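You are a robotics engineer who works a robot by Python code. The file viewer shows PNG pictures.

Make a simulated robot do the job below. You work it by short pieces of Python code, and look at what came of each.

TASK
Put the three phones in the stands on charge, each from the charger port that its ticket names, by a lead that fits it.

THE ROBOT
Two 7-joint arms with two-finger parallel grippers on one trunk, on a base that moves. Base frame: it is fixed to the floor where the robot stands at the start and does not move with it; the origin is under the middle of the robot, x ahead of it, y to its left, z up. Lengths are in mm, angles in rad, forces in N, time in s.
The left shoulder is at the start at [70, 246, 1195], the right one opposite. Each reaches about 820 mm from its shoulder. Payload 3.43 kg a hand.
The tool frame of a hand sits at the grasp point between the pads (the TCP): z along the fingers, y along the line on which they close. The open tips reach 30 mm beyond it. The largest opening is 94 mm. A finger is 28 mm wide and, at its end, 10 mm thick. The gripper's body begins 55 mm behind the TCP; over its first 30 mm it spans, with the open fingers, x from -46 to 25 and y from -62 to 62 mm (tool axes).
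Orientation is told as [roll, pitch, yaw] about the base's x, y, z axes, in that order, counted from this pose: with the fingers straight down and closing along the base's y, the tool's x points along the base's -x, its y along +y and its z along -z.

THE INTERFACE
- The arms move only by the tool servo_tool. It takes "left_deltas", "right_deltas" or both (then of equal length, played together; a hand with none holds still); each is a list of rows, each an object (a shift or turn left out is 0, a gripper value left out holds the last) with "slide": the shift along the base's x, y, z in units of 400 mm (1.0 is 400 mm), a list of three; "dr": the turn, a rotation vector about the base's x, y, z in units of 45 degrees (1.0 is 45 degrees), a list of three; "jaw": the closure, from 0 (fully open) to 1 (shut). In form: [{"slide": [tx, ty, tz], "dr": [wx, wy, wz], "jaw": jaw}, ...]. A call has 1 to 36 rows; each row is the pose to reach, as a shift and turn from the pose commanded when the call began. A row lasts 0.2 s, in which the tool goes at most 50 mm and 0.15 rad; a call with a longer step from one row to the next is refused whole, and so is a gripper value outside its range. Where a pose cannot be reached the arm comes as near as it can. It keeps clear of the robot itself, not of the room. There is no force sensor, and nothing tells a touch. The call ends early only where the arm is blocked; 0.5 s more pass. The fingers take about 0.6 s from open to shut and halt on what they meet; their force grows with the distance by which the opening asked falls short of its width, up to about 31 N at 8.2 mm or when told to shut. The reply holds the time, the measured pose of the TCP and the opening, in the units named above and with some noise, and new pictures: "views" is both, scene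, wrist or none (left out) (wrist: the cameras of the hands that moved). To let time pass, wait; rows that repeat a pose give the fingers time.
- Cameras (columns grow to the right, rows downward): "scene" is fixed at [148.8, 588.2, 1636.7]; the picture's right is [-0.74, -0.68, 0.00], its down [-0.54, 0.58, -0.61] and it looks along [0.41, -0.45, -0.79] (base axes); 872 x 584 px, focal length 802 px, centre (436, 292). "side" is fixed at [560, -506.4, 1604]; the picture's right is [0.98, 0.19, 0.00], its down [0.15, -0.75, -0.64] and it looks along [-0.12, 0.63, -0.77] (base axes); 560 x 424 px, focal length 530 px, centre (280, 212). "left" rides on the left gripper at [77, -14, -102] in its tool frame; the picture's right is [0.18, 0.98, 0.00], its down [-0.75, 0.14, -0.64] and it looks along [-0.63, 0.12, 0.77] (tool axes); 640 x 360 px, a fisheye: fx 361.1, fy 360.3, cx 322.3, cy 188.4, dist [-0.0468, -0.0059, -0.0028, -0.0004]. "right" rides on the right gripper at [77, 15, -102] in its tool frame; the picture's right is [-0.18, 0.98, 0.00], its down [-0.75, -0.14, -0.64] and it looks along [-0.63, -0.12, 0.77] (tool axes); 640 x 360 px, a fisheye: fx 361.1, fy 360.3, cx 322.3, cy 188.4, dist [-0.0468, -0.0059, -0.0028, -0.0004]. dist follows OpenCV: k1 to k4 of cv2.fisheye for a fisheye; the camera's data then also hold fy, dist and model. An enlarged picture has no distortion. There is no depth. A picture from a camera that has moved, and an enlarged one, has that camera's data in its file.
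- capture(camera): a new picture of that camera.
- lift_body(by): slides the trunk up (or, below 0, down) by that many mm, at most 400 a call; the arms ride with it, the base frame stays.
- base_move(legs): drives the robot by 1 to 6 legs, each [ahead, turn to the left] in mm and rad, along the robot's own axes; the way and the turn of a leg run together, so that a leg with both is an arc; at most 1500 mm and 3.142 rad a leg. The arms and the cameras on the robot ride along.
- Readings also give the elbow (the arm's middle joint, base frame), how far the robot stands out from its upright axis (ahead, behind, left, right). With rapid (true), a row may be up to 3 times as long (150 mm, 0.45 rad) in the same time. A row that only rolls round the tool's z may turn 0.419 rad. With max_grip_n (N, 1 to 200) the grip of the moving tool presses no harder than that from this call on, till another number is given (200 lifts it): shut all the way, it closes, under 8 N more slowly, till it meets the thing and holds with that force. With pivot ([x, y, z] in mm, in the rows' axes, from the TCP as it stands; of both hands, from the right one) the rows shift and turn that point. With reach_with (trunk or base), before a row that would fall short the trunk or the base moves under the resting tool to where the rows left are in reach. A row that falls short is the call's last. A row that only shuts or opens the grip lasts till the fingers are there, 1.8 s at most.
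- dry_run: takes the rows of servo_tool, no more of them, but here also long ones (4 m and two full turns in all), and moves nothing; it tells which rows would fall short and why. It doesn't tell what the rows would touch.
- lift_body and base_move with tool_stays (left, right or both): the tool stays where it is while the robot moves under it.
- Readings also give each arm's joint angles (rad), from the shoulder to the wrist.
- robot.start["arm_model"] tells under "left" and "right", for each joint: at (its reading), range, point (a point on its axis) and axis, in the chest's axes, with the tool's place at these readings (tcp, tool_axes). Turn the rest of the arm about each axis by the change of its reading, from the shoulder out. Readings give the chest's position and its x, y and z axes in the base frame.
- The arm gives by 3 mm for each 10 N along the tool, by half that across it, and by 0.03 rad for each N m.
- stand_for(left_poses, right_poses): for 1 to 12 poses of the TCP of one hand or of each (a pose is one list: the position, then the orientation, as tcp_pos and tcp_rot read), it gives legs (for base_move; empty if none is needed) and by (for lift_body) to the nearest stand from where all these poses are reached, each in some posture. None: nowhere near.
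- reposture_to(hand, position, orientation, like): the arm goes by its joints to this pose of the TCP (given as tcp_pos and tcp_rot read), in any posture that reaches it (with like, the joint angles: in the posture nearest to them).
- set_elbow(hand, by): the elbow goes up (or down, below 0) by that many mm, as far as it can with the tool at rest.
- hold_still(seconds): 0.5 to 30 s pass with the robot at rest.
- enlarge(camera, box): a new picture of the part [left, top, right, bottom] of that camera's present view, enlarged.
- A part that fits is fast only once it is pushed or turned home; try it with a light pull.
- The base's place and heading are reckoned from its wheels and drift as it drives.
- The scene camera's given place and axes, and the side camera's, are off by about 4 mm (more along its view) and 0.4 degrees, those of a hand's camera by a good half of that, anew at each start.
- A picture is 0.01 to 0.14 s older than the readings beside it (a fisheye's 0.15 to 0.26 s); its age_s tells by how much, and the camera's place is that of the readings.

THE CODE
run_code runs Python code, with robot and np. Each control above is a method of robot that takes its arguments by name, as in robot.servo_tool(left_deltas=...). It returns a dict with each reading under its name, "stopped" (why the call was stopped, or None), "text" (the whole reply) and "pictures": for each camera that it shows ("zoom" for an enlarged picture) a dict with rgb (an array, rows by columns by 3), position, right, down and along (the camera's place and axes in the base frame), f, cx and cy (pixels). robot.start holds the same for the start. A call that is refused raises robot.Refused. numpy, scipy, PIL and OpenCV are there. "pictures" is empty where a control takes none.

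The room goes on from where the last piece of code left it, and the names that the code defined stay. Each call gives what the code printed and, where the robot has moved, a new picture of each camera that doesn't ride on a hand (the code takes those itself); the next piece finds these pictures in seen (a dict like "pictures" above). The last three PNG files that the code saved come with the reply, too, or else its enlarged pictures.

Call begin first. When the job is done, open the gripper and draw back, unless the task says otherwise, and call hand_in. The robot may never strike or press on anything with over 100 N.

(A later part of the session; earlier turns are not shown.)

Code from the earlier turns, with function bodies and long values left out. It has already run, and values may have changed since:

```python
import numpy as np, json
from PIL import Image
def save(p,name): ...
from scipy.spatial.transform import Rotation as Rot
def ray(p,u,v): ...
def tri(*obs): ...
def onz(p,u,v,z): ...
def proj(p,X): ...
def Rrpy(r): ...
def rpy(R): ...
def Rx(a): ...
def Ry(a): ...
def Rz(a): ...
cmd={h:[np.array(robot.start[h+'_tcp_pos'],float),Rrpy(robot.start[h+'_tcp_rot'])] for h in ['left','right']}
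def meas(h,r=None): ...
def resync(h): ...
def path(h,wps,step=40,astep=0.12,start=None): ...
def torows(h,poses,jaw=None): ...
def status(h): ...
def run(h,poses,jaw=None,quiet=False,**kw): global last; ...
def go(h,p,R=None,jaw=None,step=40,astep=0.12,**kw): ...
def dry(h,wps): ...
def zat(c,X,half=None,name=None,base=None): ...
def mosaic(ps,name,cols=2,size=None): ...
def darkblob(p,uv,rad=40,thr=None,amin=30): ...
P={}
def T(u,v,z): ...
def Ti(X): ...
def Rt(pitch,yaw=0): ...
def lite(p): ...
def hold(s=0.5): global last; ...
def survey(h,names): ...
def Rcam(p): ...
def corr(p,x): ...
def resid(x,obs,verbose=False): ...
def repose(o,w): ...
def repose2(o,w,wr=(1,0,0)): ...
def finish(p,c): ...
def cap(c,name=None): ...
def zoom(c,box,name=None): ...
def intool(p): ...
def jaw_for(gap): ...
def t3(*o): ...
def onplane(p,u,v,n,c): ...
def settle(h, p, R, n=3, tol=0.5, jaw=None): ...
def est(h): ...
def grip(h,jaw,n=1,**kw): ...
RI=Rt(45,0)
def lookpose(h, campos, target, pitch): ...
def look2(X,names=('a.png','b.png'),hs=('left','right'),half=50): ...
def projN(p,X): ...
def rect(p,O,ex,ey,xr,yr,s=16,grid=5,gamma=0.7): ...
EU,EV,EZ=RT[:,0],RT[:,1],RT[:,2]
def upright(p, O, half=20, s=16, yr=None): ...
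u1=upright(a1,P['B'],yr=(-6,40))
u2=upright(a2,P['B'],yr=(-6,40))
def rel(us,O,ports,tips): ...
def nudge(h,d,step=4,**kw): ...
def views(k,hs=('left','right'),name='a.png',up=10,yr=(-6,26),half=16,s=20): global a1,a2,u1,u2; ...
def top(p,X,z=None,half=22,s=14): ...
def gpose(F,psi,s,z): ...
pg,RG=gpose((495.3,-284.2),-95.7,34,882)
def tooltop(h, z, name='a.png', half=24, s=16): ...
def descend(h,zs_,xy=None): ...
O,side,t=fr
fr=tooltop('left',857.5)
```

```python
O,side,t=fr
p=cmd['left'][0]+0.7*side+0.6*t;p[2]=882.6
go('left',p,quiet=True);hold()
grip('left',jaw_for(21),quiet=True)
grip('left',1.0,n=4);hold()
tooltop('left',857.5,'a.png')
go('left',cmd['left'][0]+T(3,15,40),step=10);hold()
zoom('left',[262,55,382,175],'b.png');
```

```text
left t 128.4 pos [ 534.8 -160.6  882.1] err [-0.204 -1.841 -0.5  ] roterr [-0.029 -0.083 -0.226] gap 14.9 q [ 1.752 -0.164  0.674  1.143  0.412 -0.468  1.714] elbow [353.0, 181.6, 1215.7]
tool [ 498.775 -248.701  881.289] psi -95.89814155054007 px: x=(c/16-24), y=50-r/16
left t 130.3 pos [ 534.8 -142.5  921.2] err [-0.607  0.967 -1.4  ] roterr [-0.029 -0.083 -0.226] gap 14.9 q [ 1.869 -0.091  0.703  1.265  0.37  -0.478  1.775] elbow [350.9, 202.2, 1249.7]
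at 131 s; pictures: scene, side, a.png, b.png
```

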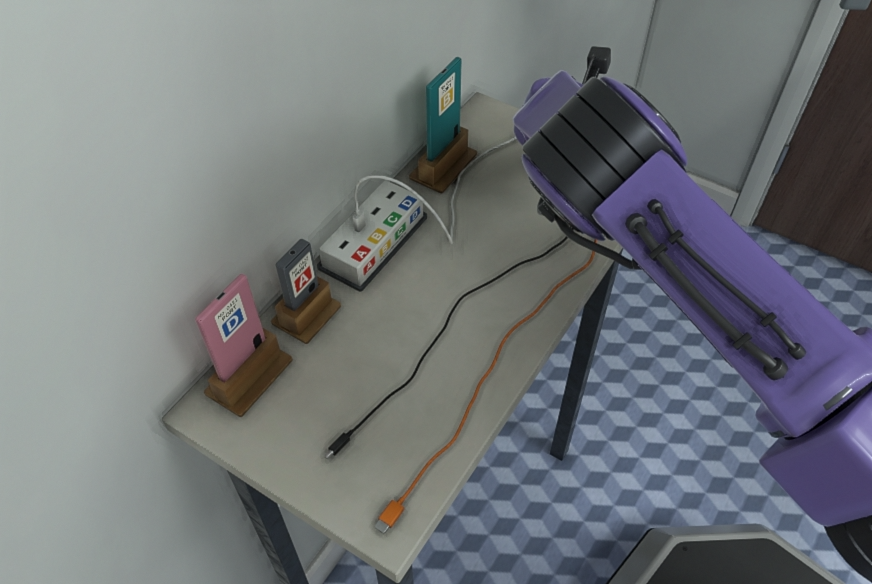

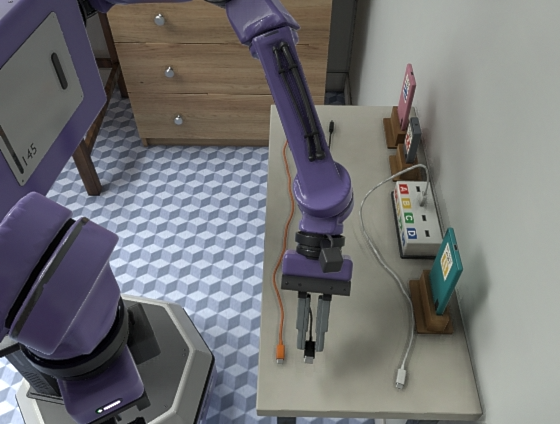

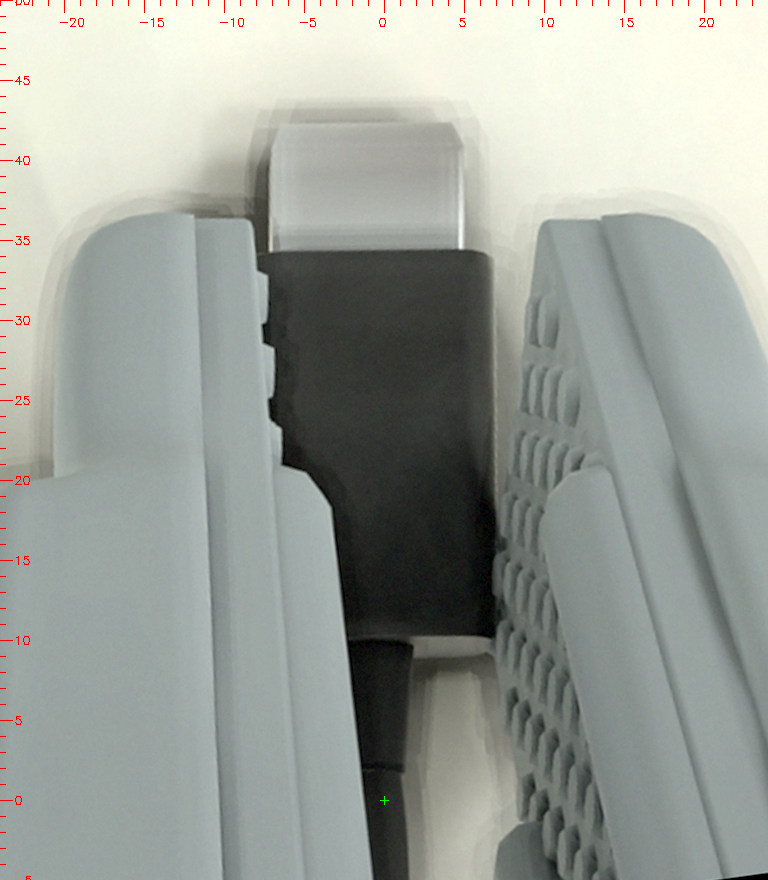

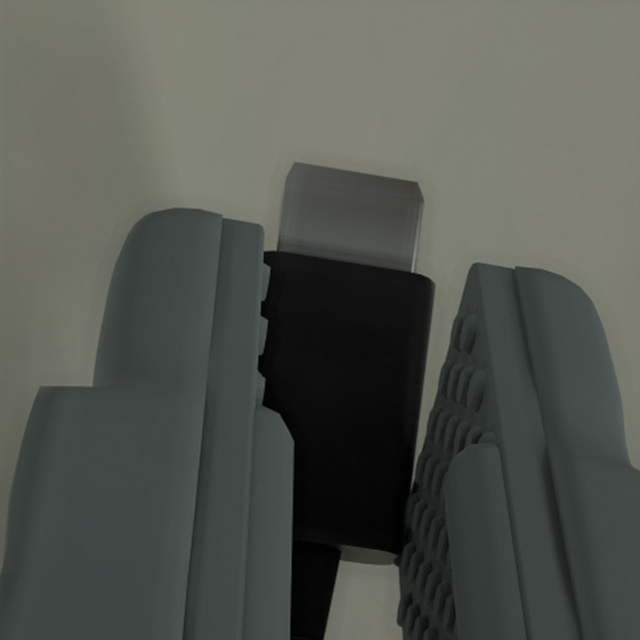

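```python
run('left',path('left',[(T(510,-170,1000),RG),(T(520,-40,1060),Rt(0,65)),(T(560,90,1050),Rt(30,30)),(T(630,80,1010),RI)],step=25,astep=0.09))
hold()
cap('left','a.png')
zoom('side',[280,60,480,300],'b.png');
```

```text
left t 137.9 pos [ 604.8  184.5 1010. ] err [-2.39  -1.565  0.   ] roterr [0.087 0.212 0.004] gap 14.9 q [ 2.503 -0.098  0.178  1.892 -1.955 -0.365  2.407] elbow [266.6, 212.1, 1400.4]
at 138 s; pictures: scene, side, a.png, b.png
```

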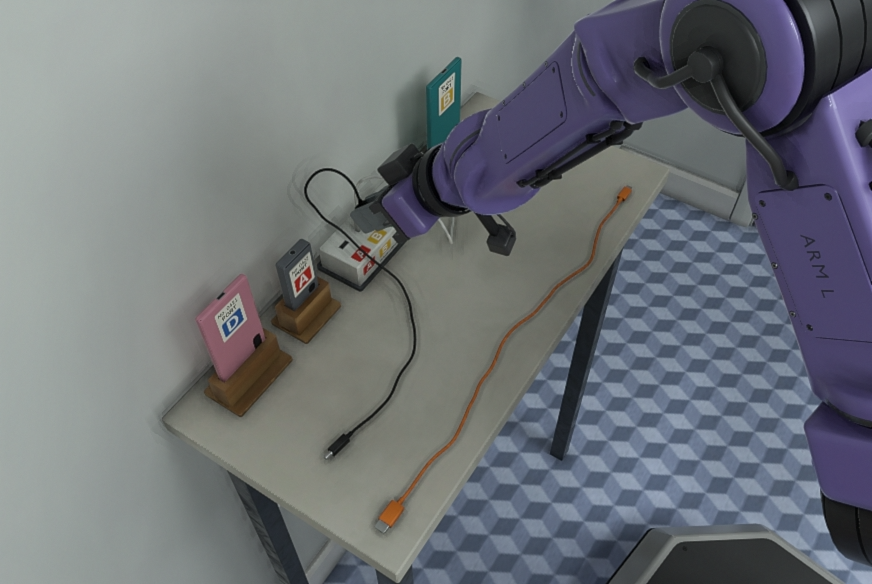

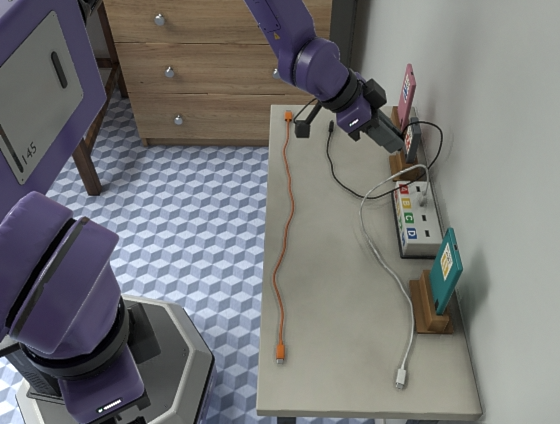

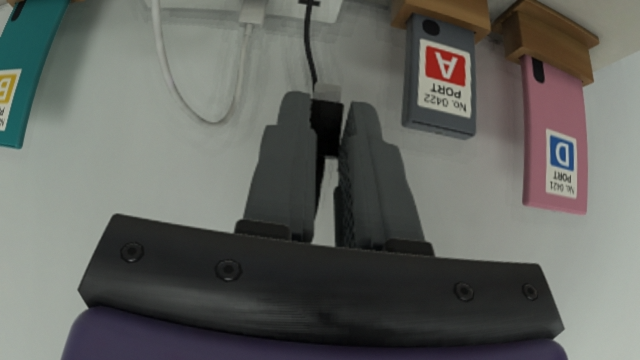

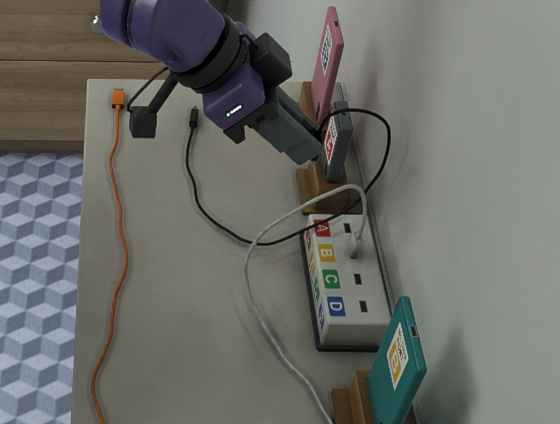

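```python
go('left',T(625,135,1020),step=10)
go('left',T(625,135,985),step=10);hold()
zoom('side',[300,80,480,260],'a.png');zoom('scene',[230,130,470,370],'b.png');cap('left','c.png');
```

```text
left t 140.0 pos [ 592.1  237.8 1019.4] err [-0.802 -1.611 -0.6  ] roterr [0.087 0.212 0.004] gap 14.9 q [ 2.557  0.089  0.138  1.984 -2.112 -0.394  2.4  ] elbow [251.9, 272.4, 1414.4]
left t 141.3 pos [591.9 239.  984.5] err [-1.002 -0.411 -0.5  ] roterr [0.087 0.212 0.004] gap 14.9 q [ 2.452  0.162  0.176  1.969 -2.206 -0.506  2.484] elbow [271.0, 288.5, 1392.9]
at 142 s; pictures: scene, side, a.png, b.png, c.png
```

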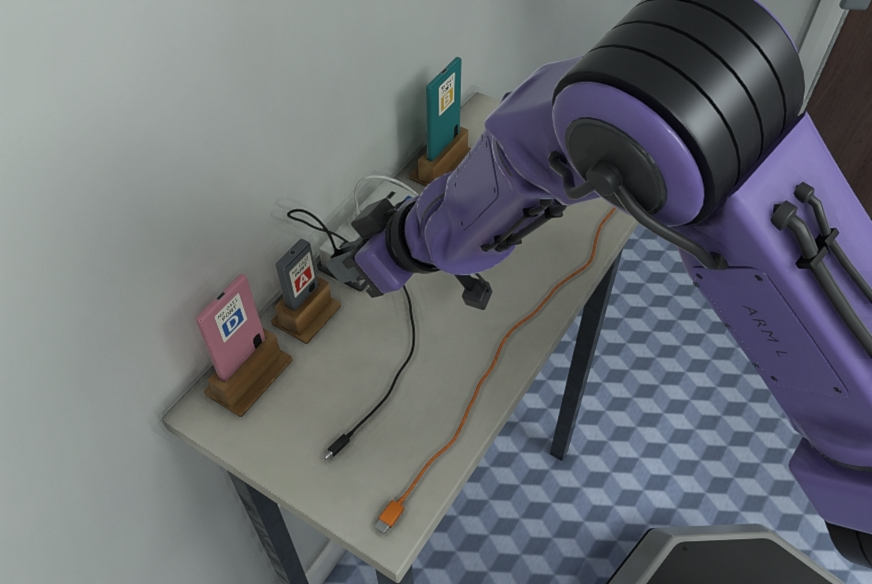

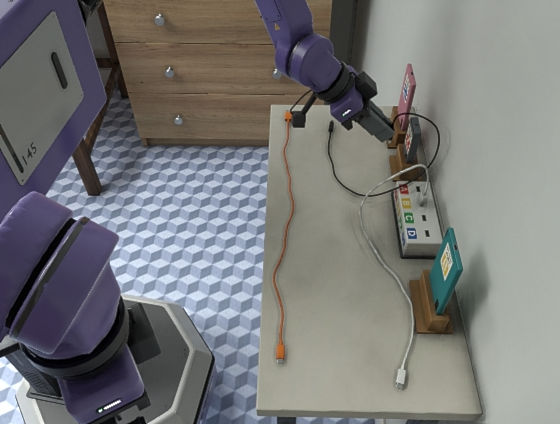

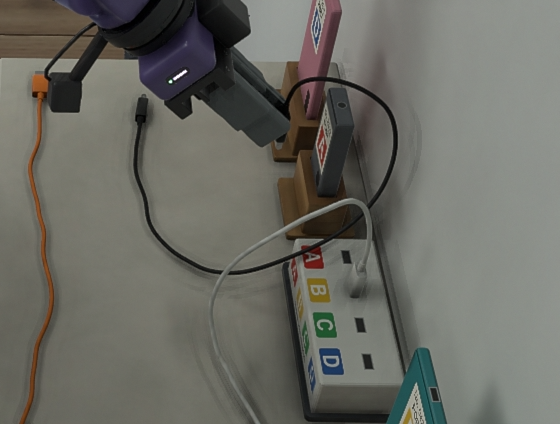

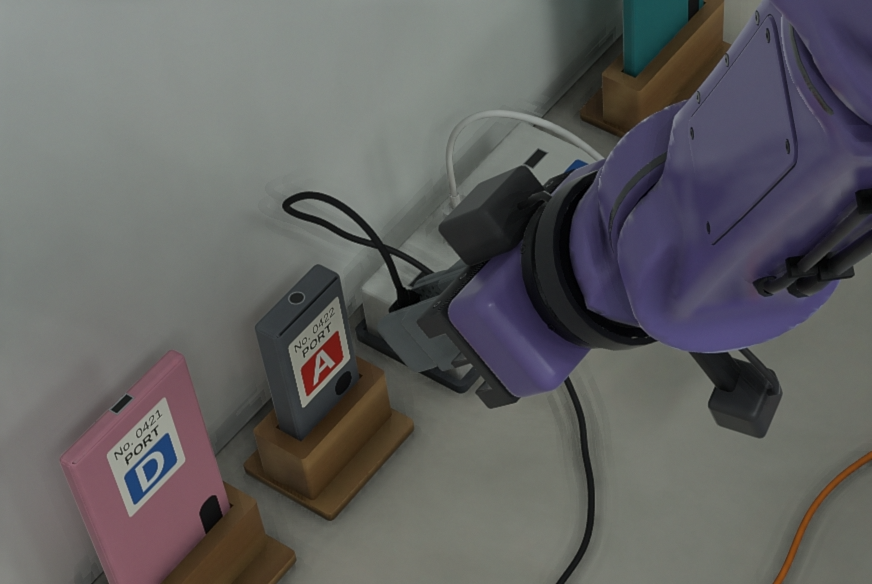

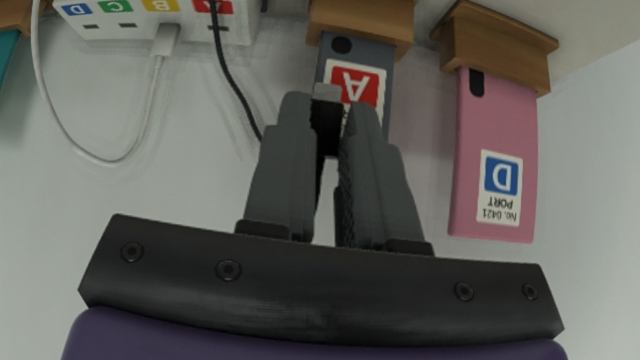

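```python
run('left',path('left',[(T(560,120,1040),RI),(T(560,30,1090),Rt(30,50)),(T(620,-10,1100),Rt(30,50))],step=20,astep=0.08));hold()
```

```text
left t 146.8 pos [ 614.3   95.6 1098.4] err [ 1.645 -0.076 -1.6  ] roterr [-0.005 -0.054 -0.012] gap 14.9 q [ 2.361 -0.246  0.405  1.173 -0.281 -1.438  2.178] elbow [284.4, 164.2, 1368.3]
at 147 s; pictures: scene, side
```

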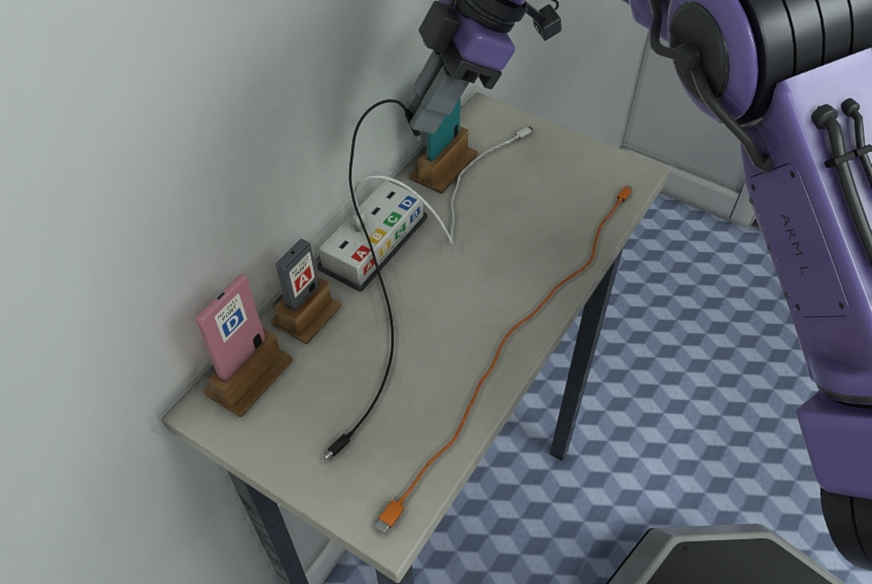

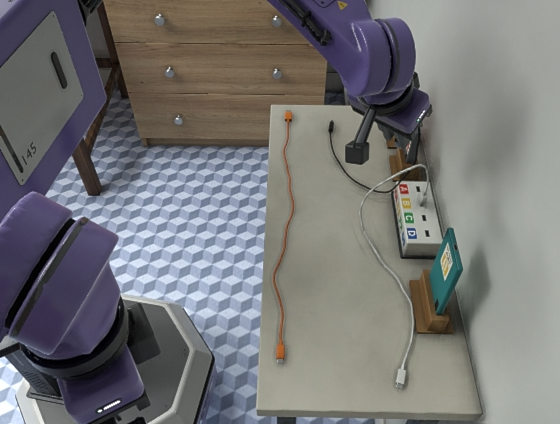

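```python
wps=[(T(620,-10,1100),Rt(70,50)),(T(630,0,1100),Rt(75,0))]
dry('left',wps)
run('left',path('left',wps,step=20,astep=0.08));hold()
```

```text
every row is in reach
left t 151.9 pos [ 621.1  107.4 1099.6] err [ 0.293  0.168 -0.4  ] roterr [ 0.073  0.012 -0.184] gap 14.9 q [ 2.419  0.058  0.543  1.915 -2.075 -1.236  2.772] elbow [282.1, 248.3, 1388.5]
at 152 s; pictures: scene, side
```

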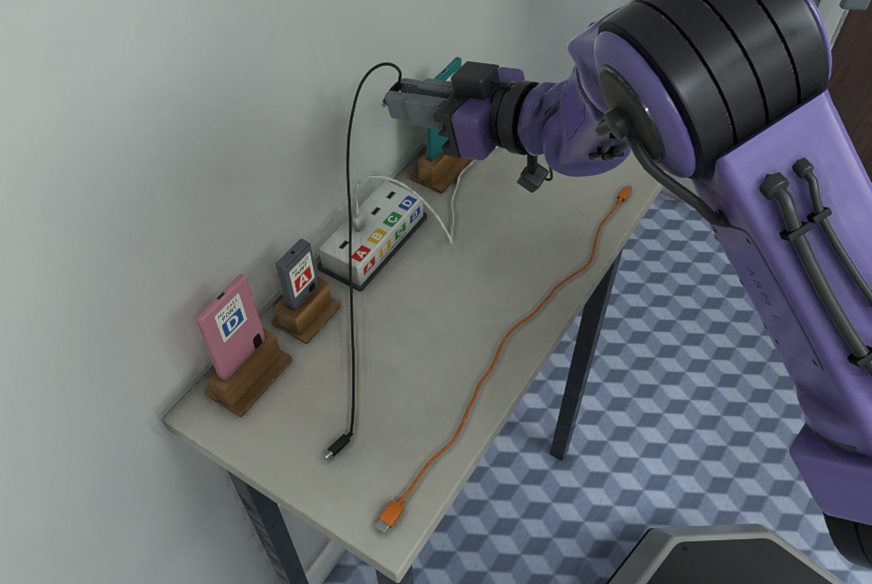

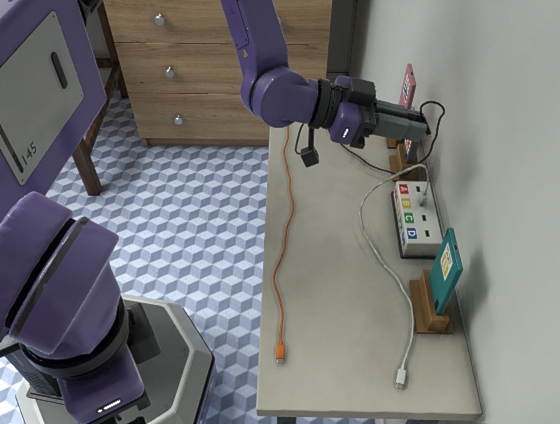

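```python
def curve3(pa,A,pb,B):
    # A: points in picture pa; B: polyline in picture pb
    B=np.array(B,float);Bd=np.concatenate([np.linspace(B[i],B[i+1],12,endpoint=False) for i in range(len(B)-1)]+[B[-1:]])
    for a in A:
        rs=[tri((pa,*a),(pb,*b_)) for b_ in Bd];e=np.array([r[1][0] for r in rs])
        loc=[i for i in range(len(e)) if e[i]<3 and e[i]<=e[max(0,i-1)] and e[i]<=e[min(len(e)-1,i+1)]]
        print(a,[np.round(Ti(rs[i][0])).tolist() for i in loc])
Sc=cap('scene');Dc=cap('side')
curve3(Sc,[(400,80),(396,67),(385,63),(370,73),(358,95),(350,130),(347,180),(349,240),(352,300),(353,360),(353,420)],Dc,[(423,116),(421,108),(427,102),(437,102),(443,109),(440,122),(437,140),(432,152),(422,162),(405,172),(392,173),(372,164),(355,153),(343,145)])
cap('left','a.png');zoom('side',[370,70,480,190],'b.png');
```

```text
(400, 80) [[654.0, -2.0, 1116.0], [674.0, -30.0, 1090.0]]
(396, 67) [[655.0, 2.0, 1134.0], [674.0, -24.0, 1111.0]]
(385, 63) [[668.0, 3.0, 1135.0], [678.0, -9.0, 1123.0]]
(370, 73) [[684.0, 9.0, 1119.0]]
(358, 95) [[681.0, 35.0, 1110.0], [690.0, 24.0, 1098.0]]
(350, 130) [[674.0, 62.0, 1086.0], [697.0, 36.0, 1057.0]]
(347, 180) [[699.0, 48.0, 990.0]]
(349, 240) [[682.0, 77.0, 926.0]]
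(352, 300) [[648.0, 122.0, 881.0]]
(353, 360) [[606.0, 180.0, 861.0]]
(353, 420) []
at 152 s; pictures: a.png, b.png
```

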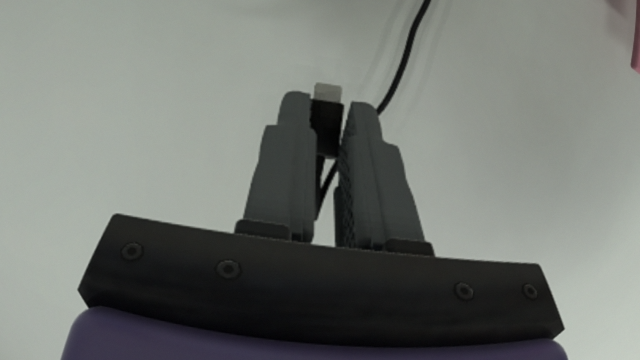

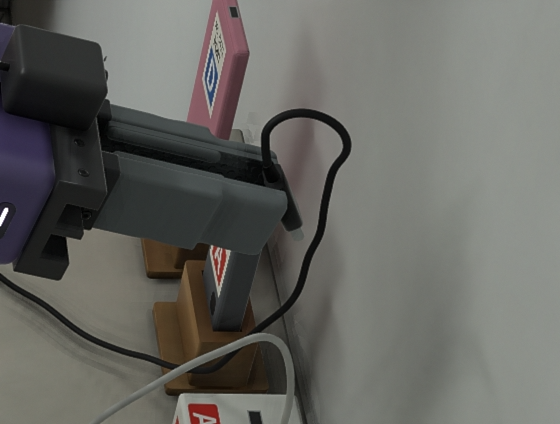

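```python
run('left',path('left',[(T(645,70,1100),Rt(65,0)),(T(655,72,1040),Rt(60,0))],step=12,astep=0.06));hold()
zoom('side',[330,80,480,240],'a.png');zoom('scene',[230,130,470,400],'b.png');cap('left','c.png');
```

```text
left t 155.4 pos [ 633.8  182.5 1040.6] err [0.613 0.063 0.6  ] roterr [ 0.299 -0.229 -0.014] gap 14.9 q [ 2.368  0.237  0.424  1.892 -2.162 -0.911  2.532] elbow [286.1, 305.5, 1373.3]
at 156 s; pictures: scene, side, a.png, b.png, c.png
```

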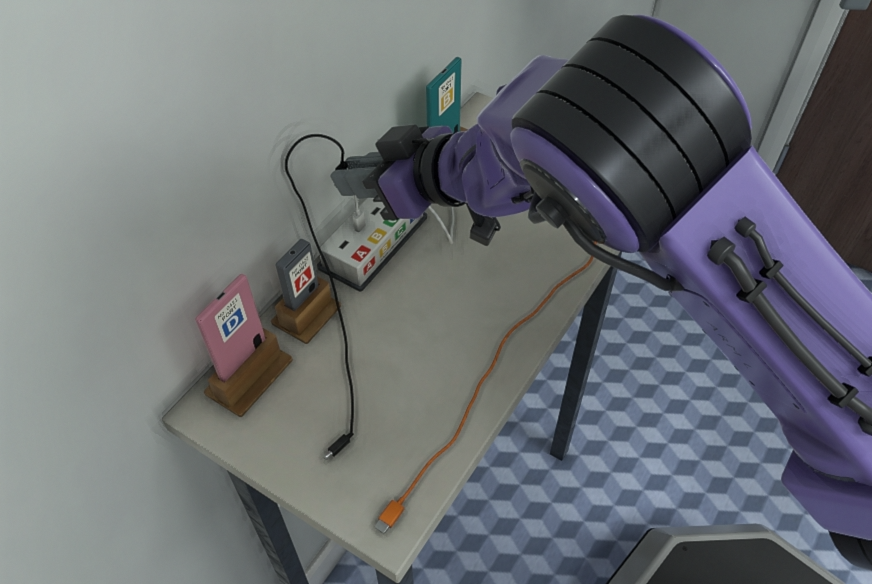

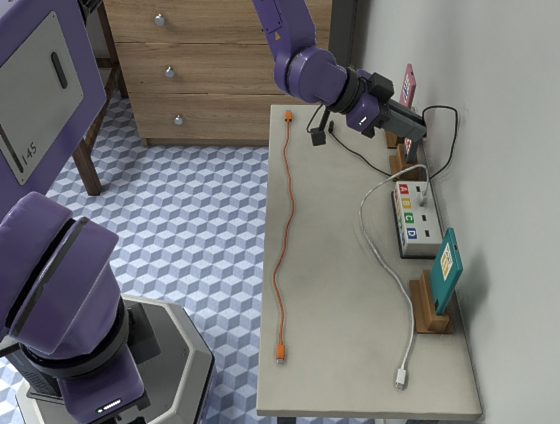

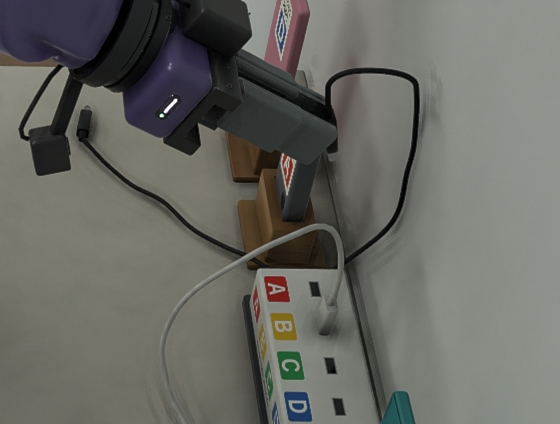

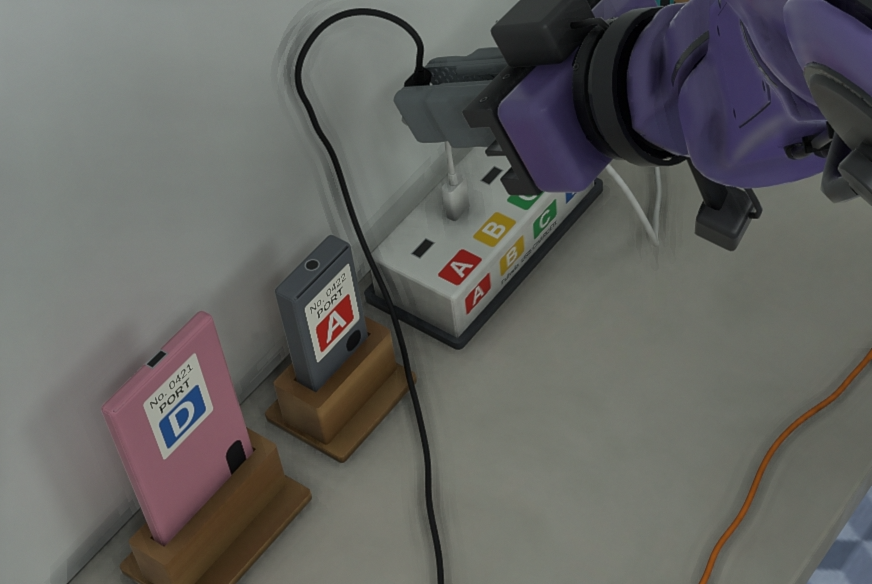

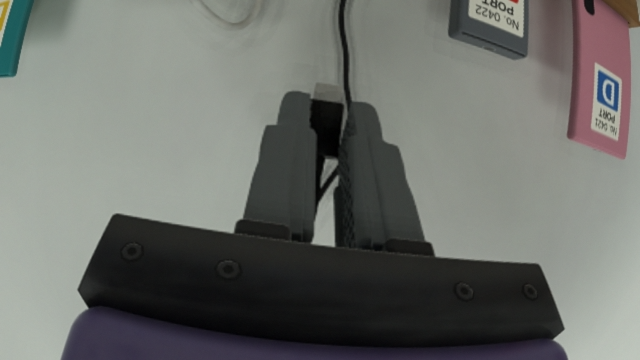

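```python
run('left',path('left',[(T(664,68,1000),Rt(55,0)),(T(674,62,975),Rt(48,0)),(T(678,64,958),RI)],step=8,astep=0.05));hold()
pv,Rv=lookpose('right',T(575,-270,960),P['A'],45);print(Ti(pv))
run('right',path('right',[(T(480,-280,1100),Rt(15,50)),(pv+T(-20,-20,70),Rv),(pv,Rv)],step=30));hold()
views('A',up=18,yr=(-6,40),half=20,s=16)
cap('left','b.png');cap('right','c.png');
```

```text
left t 158.9 pos [656.4 177.2 958.3] err [-0.813 -1.268  0.3  ] roterr [-0.024  0.135  0.112] gap 14.9 q [ 2.178  0.15   0.387  1.623 -1.876 -0.625  2.154] elbow [319.0, 276.3, 1330.3]
[ 619.86  -150.334  941.868]
right t 163.6 pos [635.7 -43.2 940.8] err [-0.703 -0.566 -1.068] roterr [-0.051  0.37   0.142] gap 93.8 q [ 1.482  0.433  1.388  1.045 -0.485 -1.089 -0.92 ] elbow [342.2, -340.4, 1149.6]
at 164 s; pictures: scene, side, a.png, b.png, c.png
```

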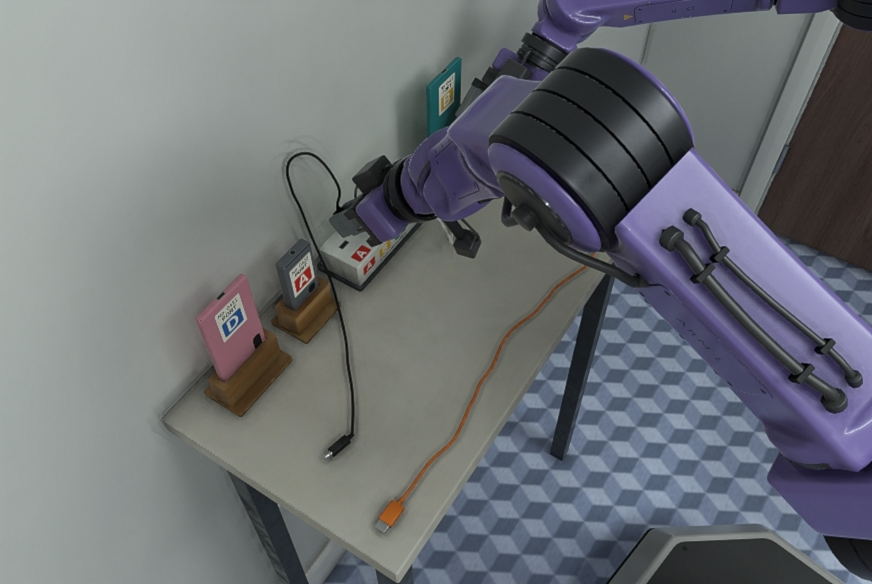

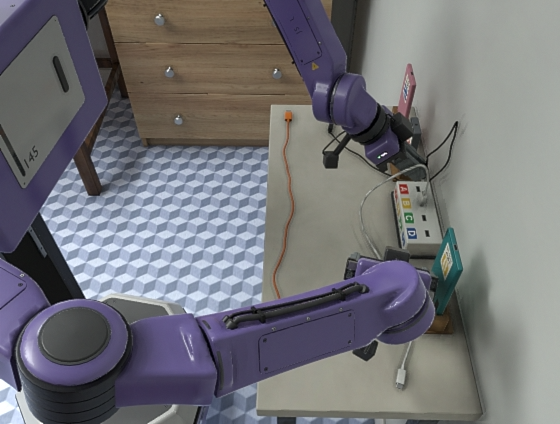

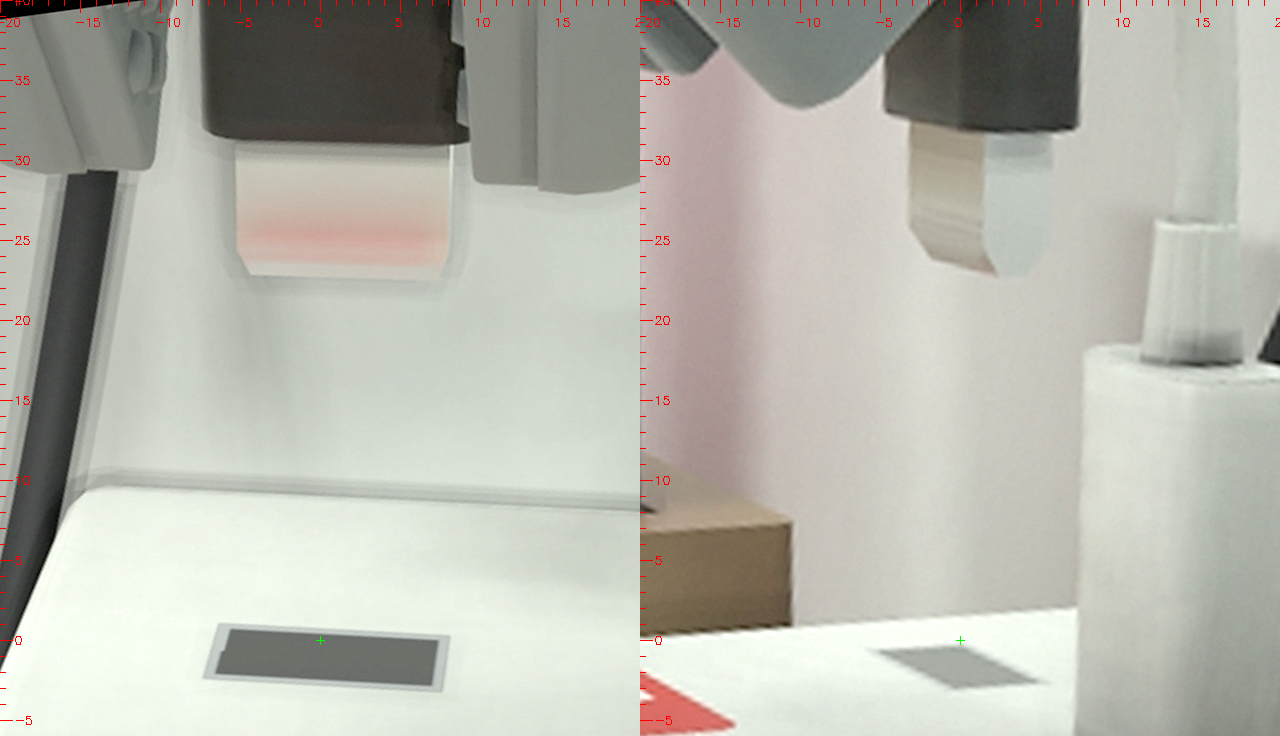

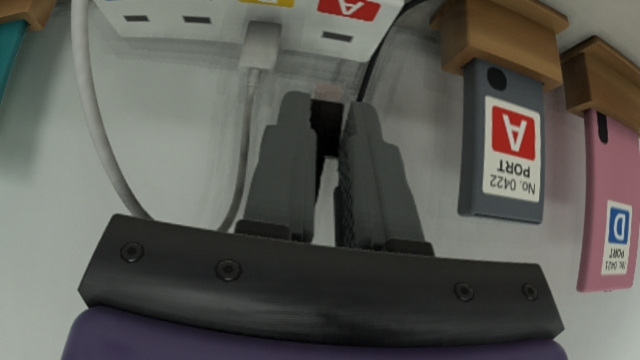

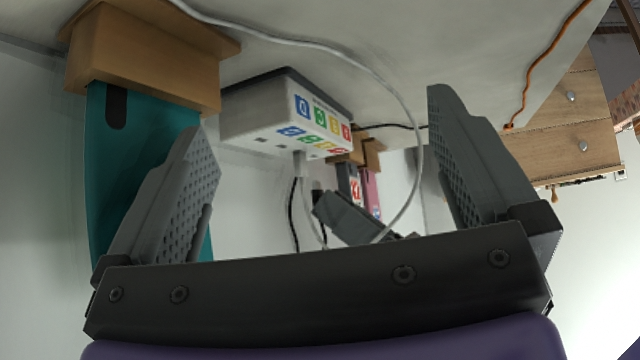

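```python
d=rel((u1,u2),P['A'],[(327,657),(318,666)],[(344.5,268),(341.5,267)])
nudge('left',[-d[0],-d[1],-(d[2]-4)])
views('A')
```

```text
tip-port (u,v,z) [ 1.219 -0.862 25.306] z each [25.496 25.116]
cmd [676.781  64.862 936.694] meas [676.382  64.109 936.5  ] est [676.4    64.21  936.201] rot [-0.028  0.128  0.089] gap 14.9
at 166 s; pictures: scene, side, a.png
```

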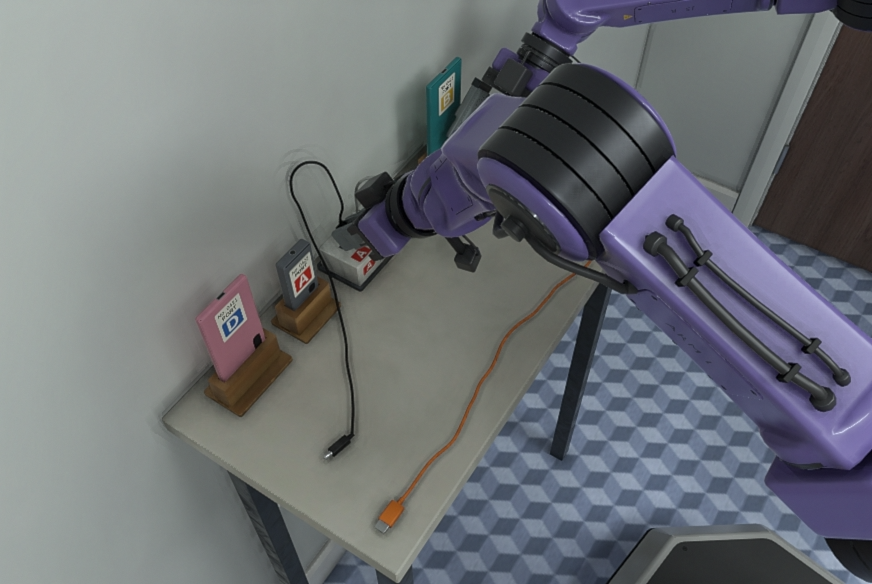

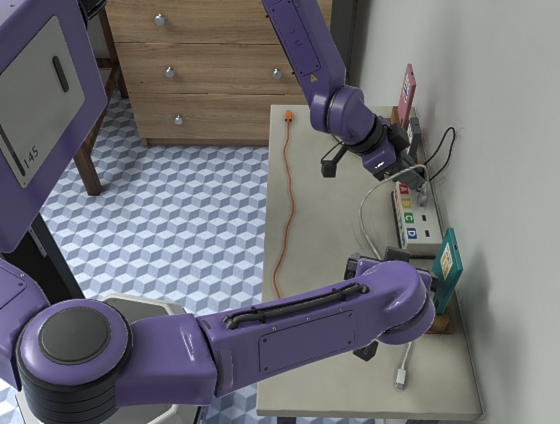

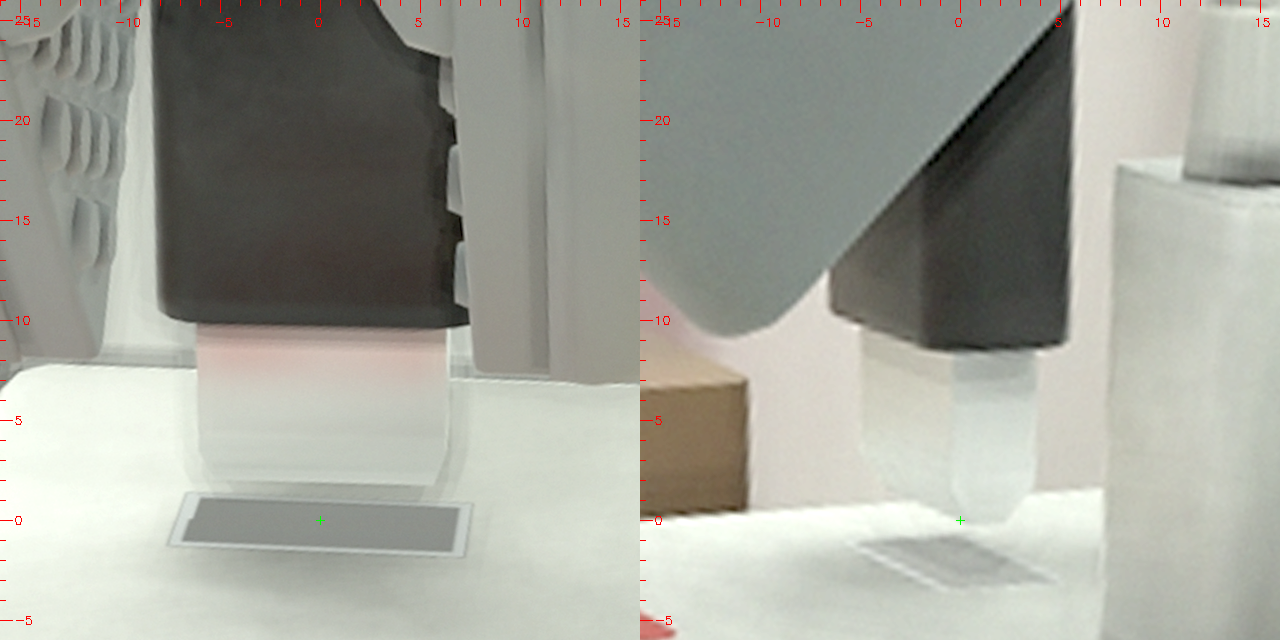

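```python
d=rel((u1,u2),P['A'],[(321,524),(313,562)],[(323.5,475),(306.5,507)])
nudge('left',[-d[0],-d[1],-1.5])
nudge('left',[0,0,-5.5],step=1.5)
views('A',name='a.png',yr=(-6,14))
```

```text
tip-port (u,v,z) [-0.413 -0.167  2.831] z each [2.809 2.853]
cmd [677.194  65.029 935.194] meas [675.481  64.772 934.1  ] est [676.301  64.218 933.943] rot [-0.017  0.133  0.083] gap 14.9
cmd [677.194  65.029 929.694] meas [677.551  64.414 930.3  ] est [677.568  64.438 930.935] rot [ 0.036 -0.101  0.134] gap 14.9
at 169 s; pictures: scene, side, a.png
```

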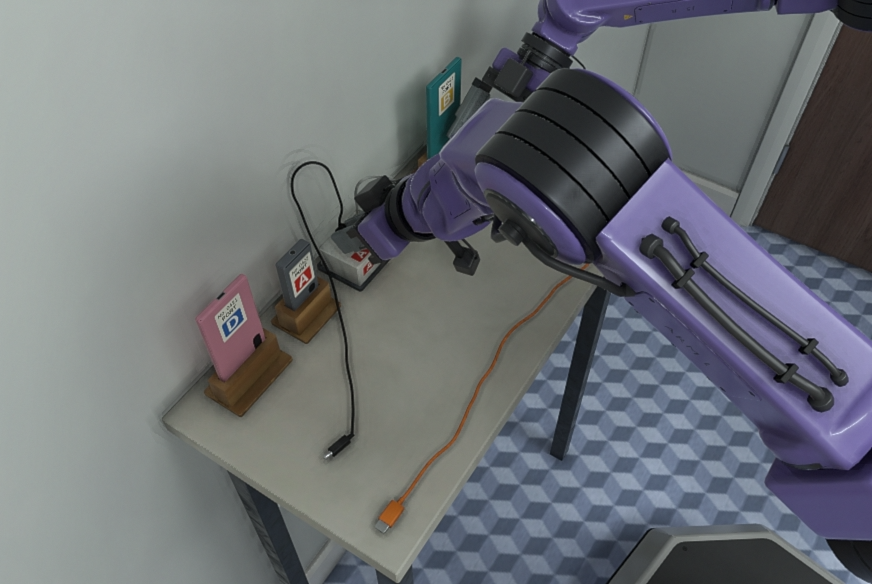

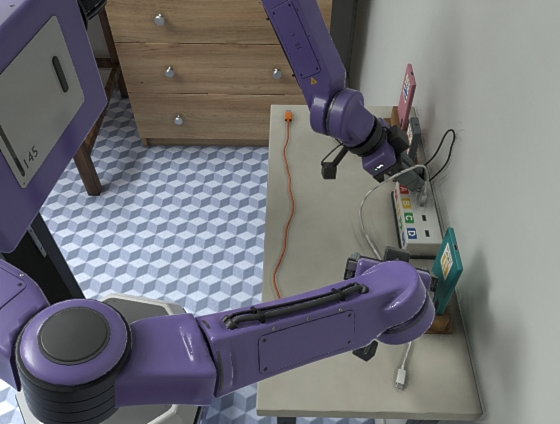

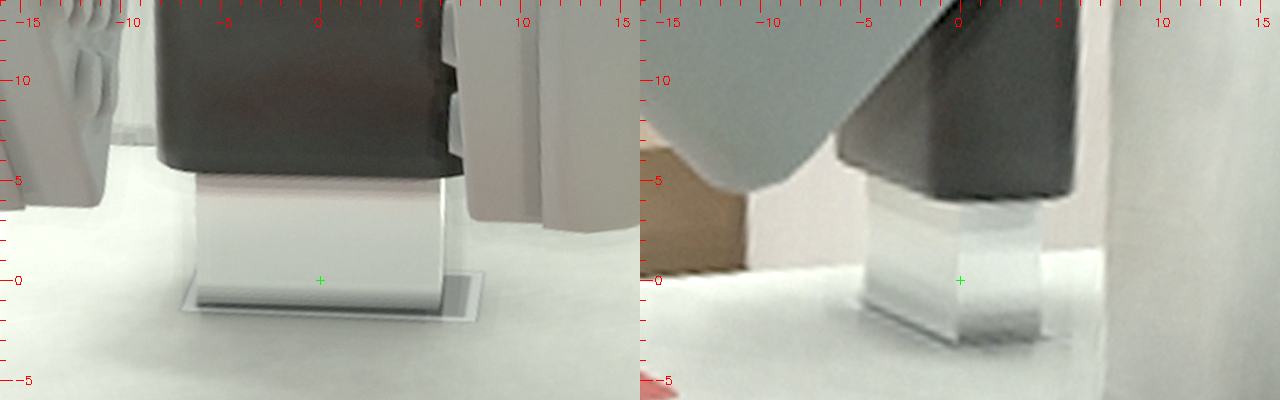

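```python
nudge('left',[0.2,-0.6,-3],step=1)
nudge('left',[0.4,0,-3],step=1)
views('A',name='a.png',yr=(-6,14))
nudge('left',[0.5,0,-3],step=1)
nudge('left',[0.2,0,-2],step=1)
views('A',name='b.png',yr=(-6,14))
```

```text
cmd [677.394  64.429 926.694] meas [676.052  63.963 928.   ] est [676.437  63.644 928.633] rot [ 0.073 -0.32   0.186] gap 14.9
cmd [677.794  64.429 923.694] meas [677.275  62.229 927.5  ] est [677.442  63.312 927.863] rot [ 0.138 -0.524  0.269] gap 14.9
cmd [678.294  64.429 920.694] meas [676.776  64.041 926.9  ] est [677.011  64.224 927.459] rot [ 0.083 -0.727  0.159] gap 14.9
cmd [678.494  64.429 918.694] meas [676.314  63.715 923.6  ] est [676.971  63.738 923.624] rot [ 0.017 -0.444  0.184] gap 14.9
at 175 s; pictures: scene, side, a.png, b.png
```

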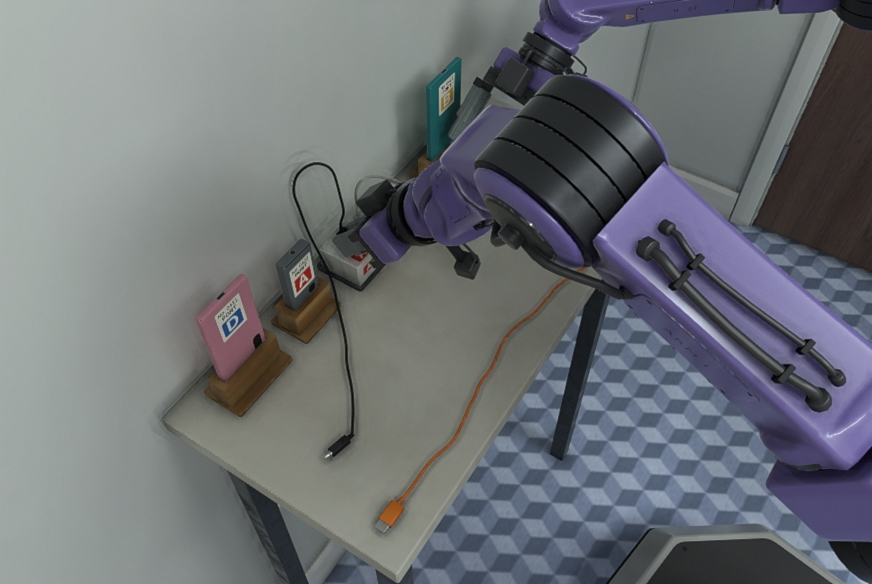

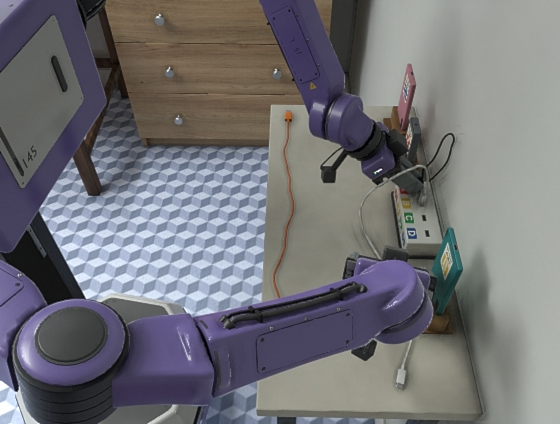

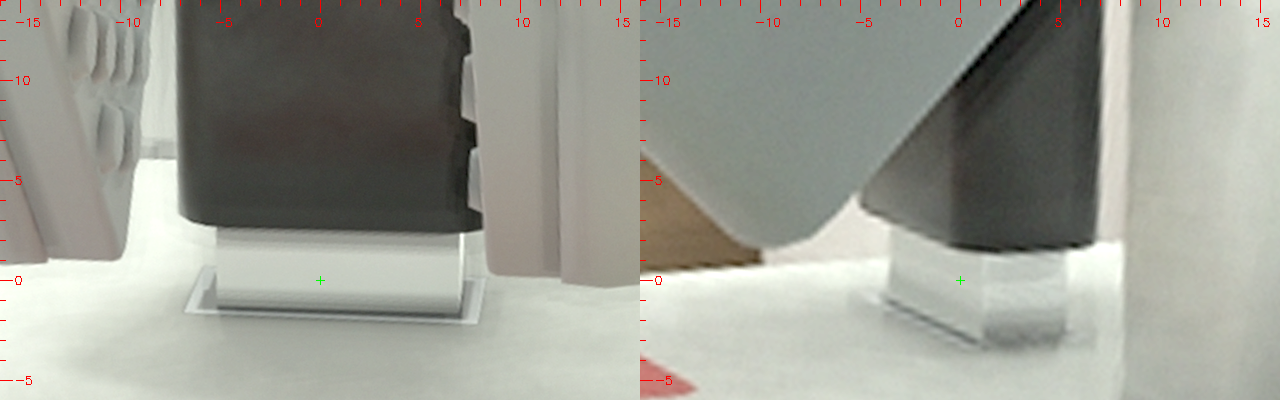

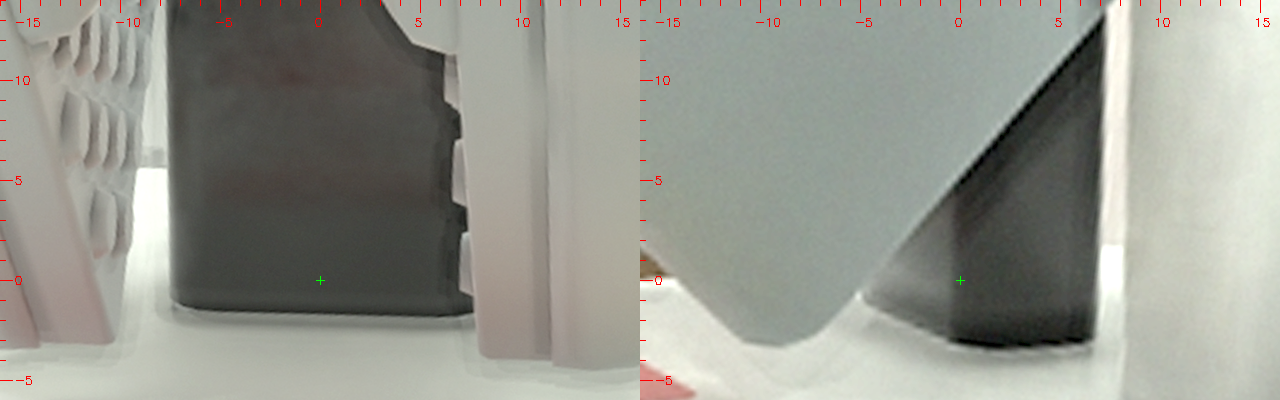

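```python
nudge('left',[0.1,0,-2],step=1)
nudge('left',[0.1,0,-1.2],step=1)
views('A',name='a.png',yr=(-6,10))
go('left',T(676.9,64.3,923.2),step=2);hold()
nudge('left',[0,0,1.5],step=1)
views('A',name='b.png',yr=(-6,10))
nudge('left',[0,0,-1.8],step=1)
grip('left',jaw_for(22),n=3)
go('left',T(650,66,938),step=6)
go('left',T(600,90,1000),step=20);hold()
views('A',name='c.png',yr=(-6,30),half=20,s=16)
```

```text
cmd [678.594  64.429 916.694] meas [676.198  63.633 923.2  ] est [677.131  63.54  923.191] rot [ 0.148 -0.64   0.201] gap 14.9
cmd [678.694  64.429 915.494] meas [675.855  63.997 921.4  ] est [676.723  63.571 922.191] rot [ 0.15  -0.863  0.296] gap 14.9
left t 178.2 pos [655.5 178.2 921.8] err [-0.578 -0.377 -1.4  ] roterr [ 0.115 -0.19   0.079] gap 14.9 q [ 2.103  0.147  0.389  1.597 -1.972 -0.644  2.246] elbow [332.1, 277.2, 1305.5]
cmd [676.9  64.3 924.7] meas [676.266  64.027 921.9  ] est [677.351  64.414 922.606] rot [0.039 0.129 0.23 ] gap 14.9
cmd [676.9  64.3 922.9] meas [676.052  63.963 921.8  ] est [676.697  64.363 922.676] rot [ 0.068 -0.133  0.178] gap 14.9
left t 181.8 pos [656.  177.  923.6] err [-0.078 -1.577  0.7  ] roterr [ 0.105 -0.133  0.079] gap 21.8 q [ 2.101  0.145  0.391  1.593 -1.969 -0.646  2.246] elbow [333.5, 277.4, 1308.4]
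left t 183.4 pos [629.  174.2 938.4] err [-0.281 -1.473  0.4  ] roterr [ 0.105 -0.133  0.079] gap 21.8 q [ 2.185  0.171  0.401  1.737 -1.995 -0.702  2.321] elbow [319.5, 285.1, 1326.2]
left t 185.0 pos [576.6 188.9 999.4] err [ 0.674 -1.912 -0.6  ] roterr [ 0.105 -0.133  0.193] gap 21.8 q [ 2.459  0.257  0.38   2.018 -1.932 -0.731  2.307] elbow [271.0, 309.3, 1384.4]
at 186 s; pictures: scene, side, a.png, b.png, c.png
```

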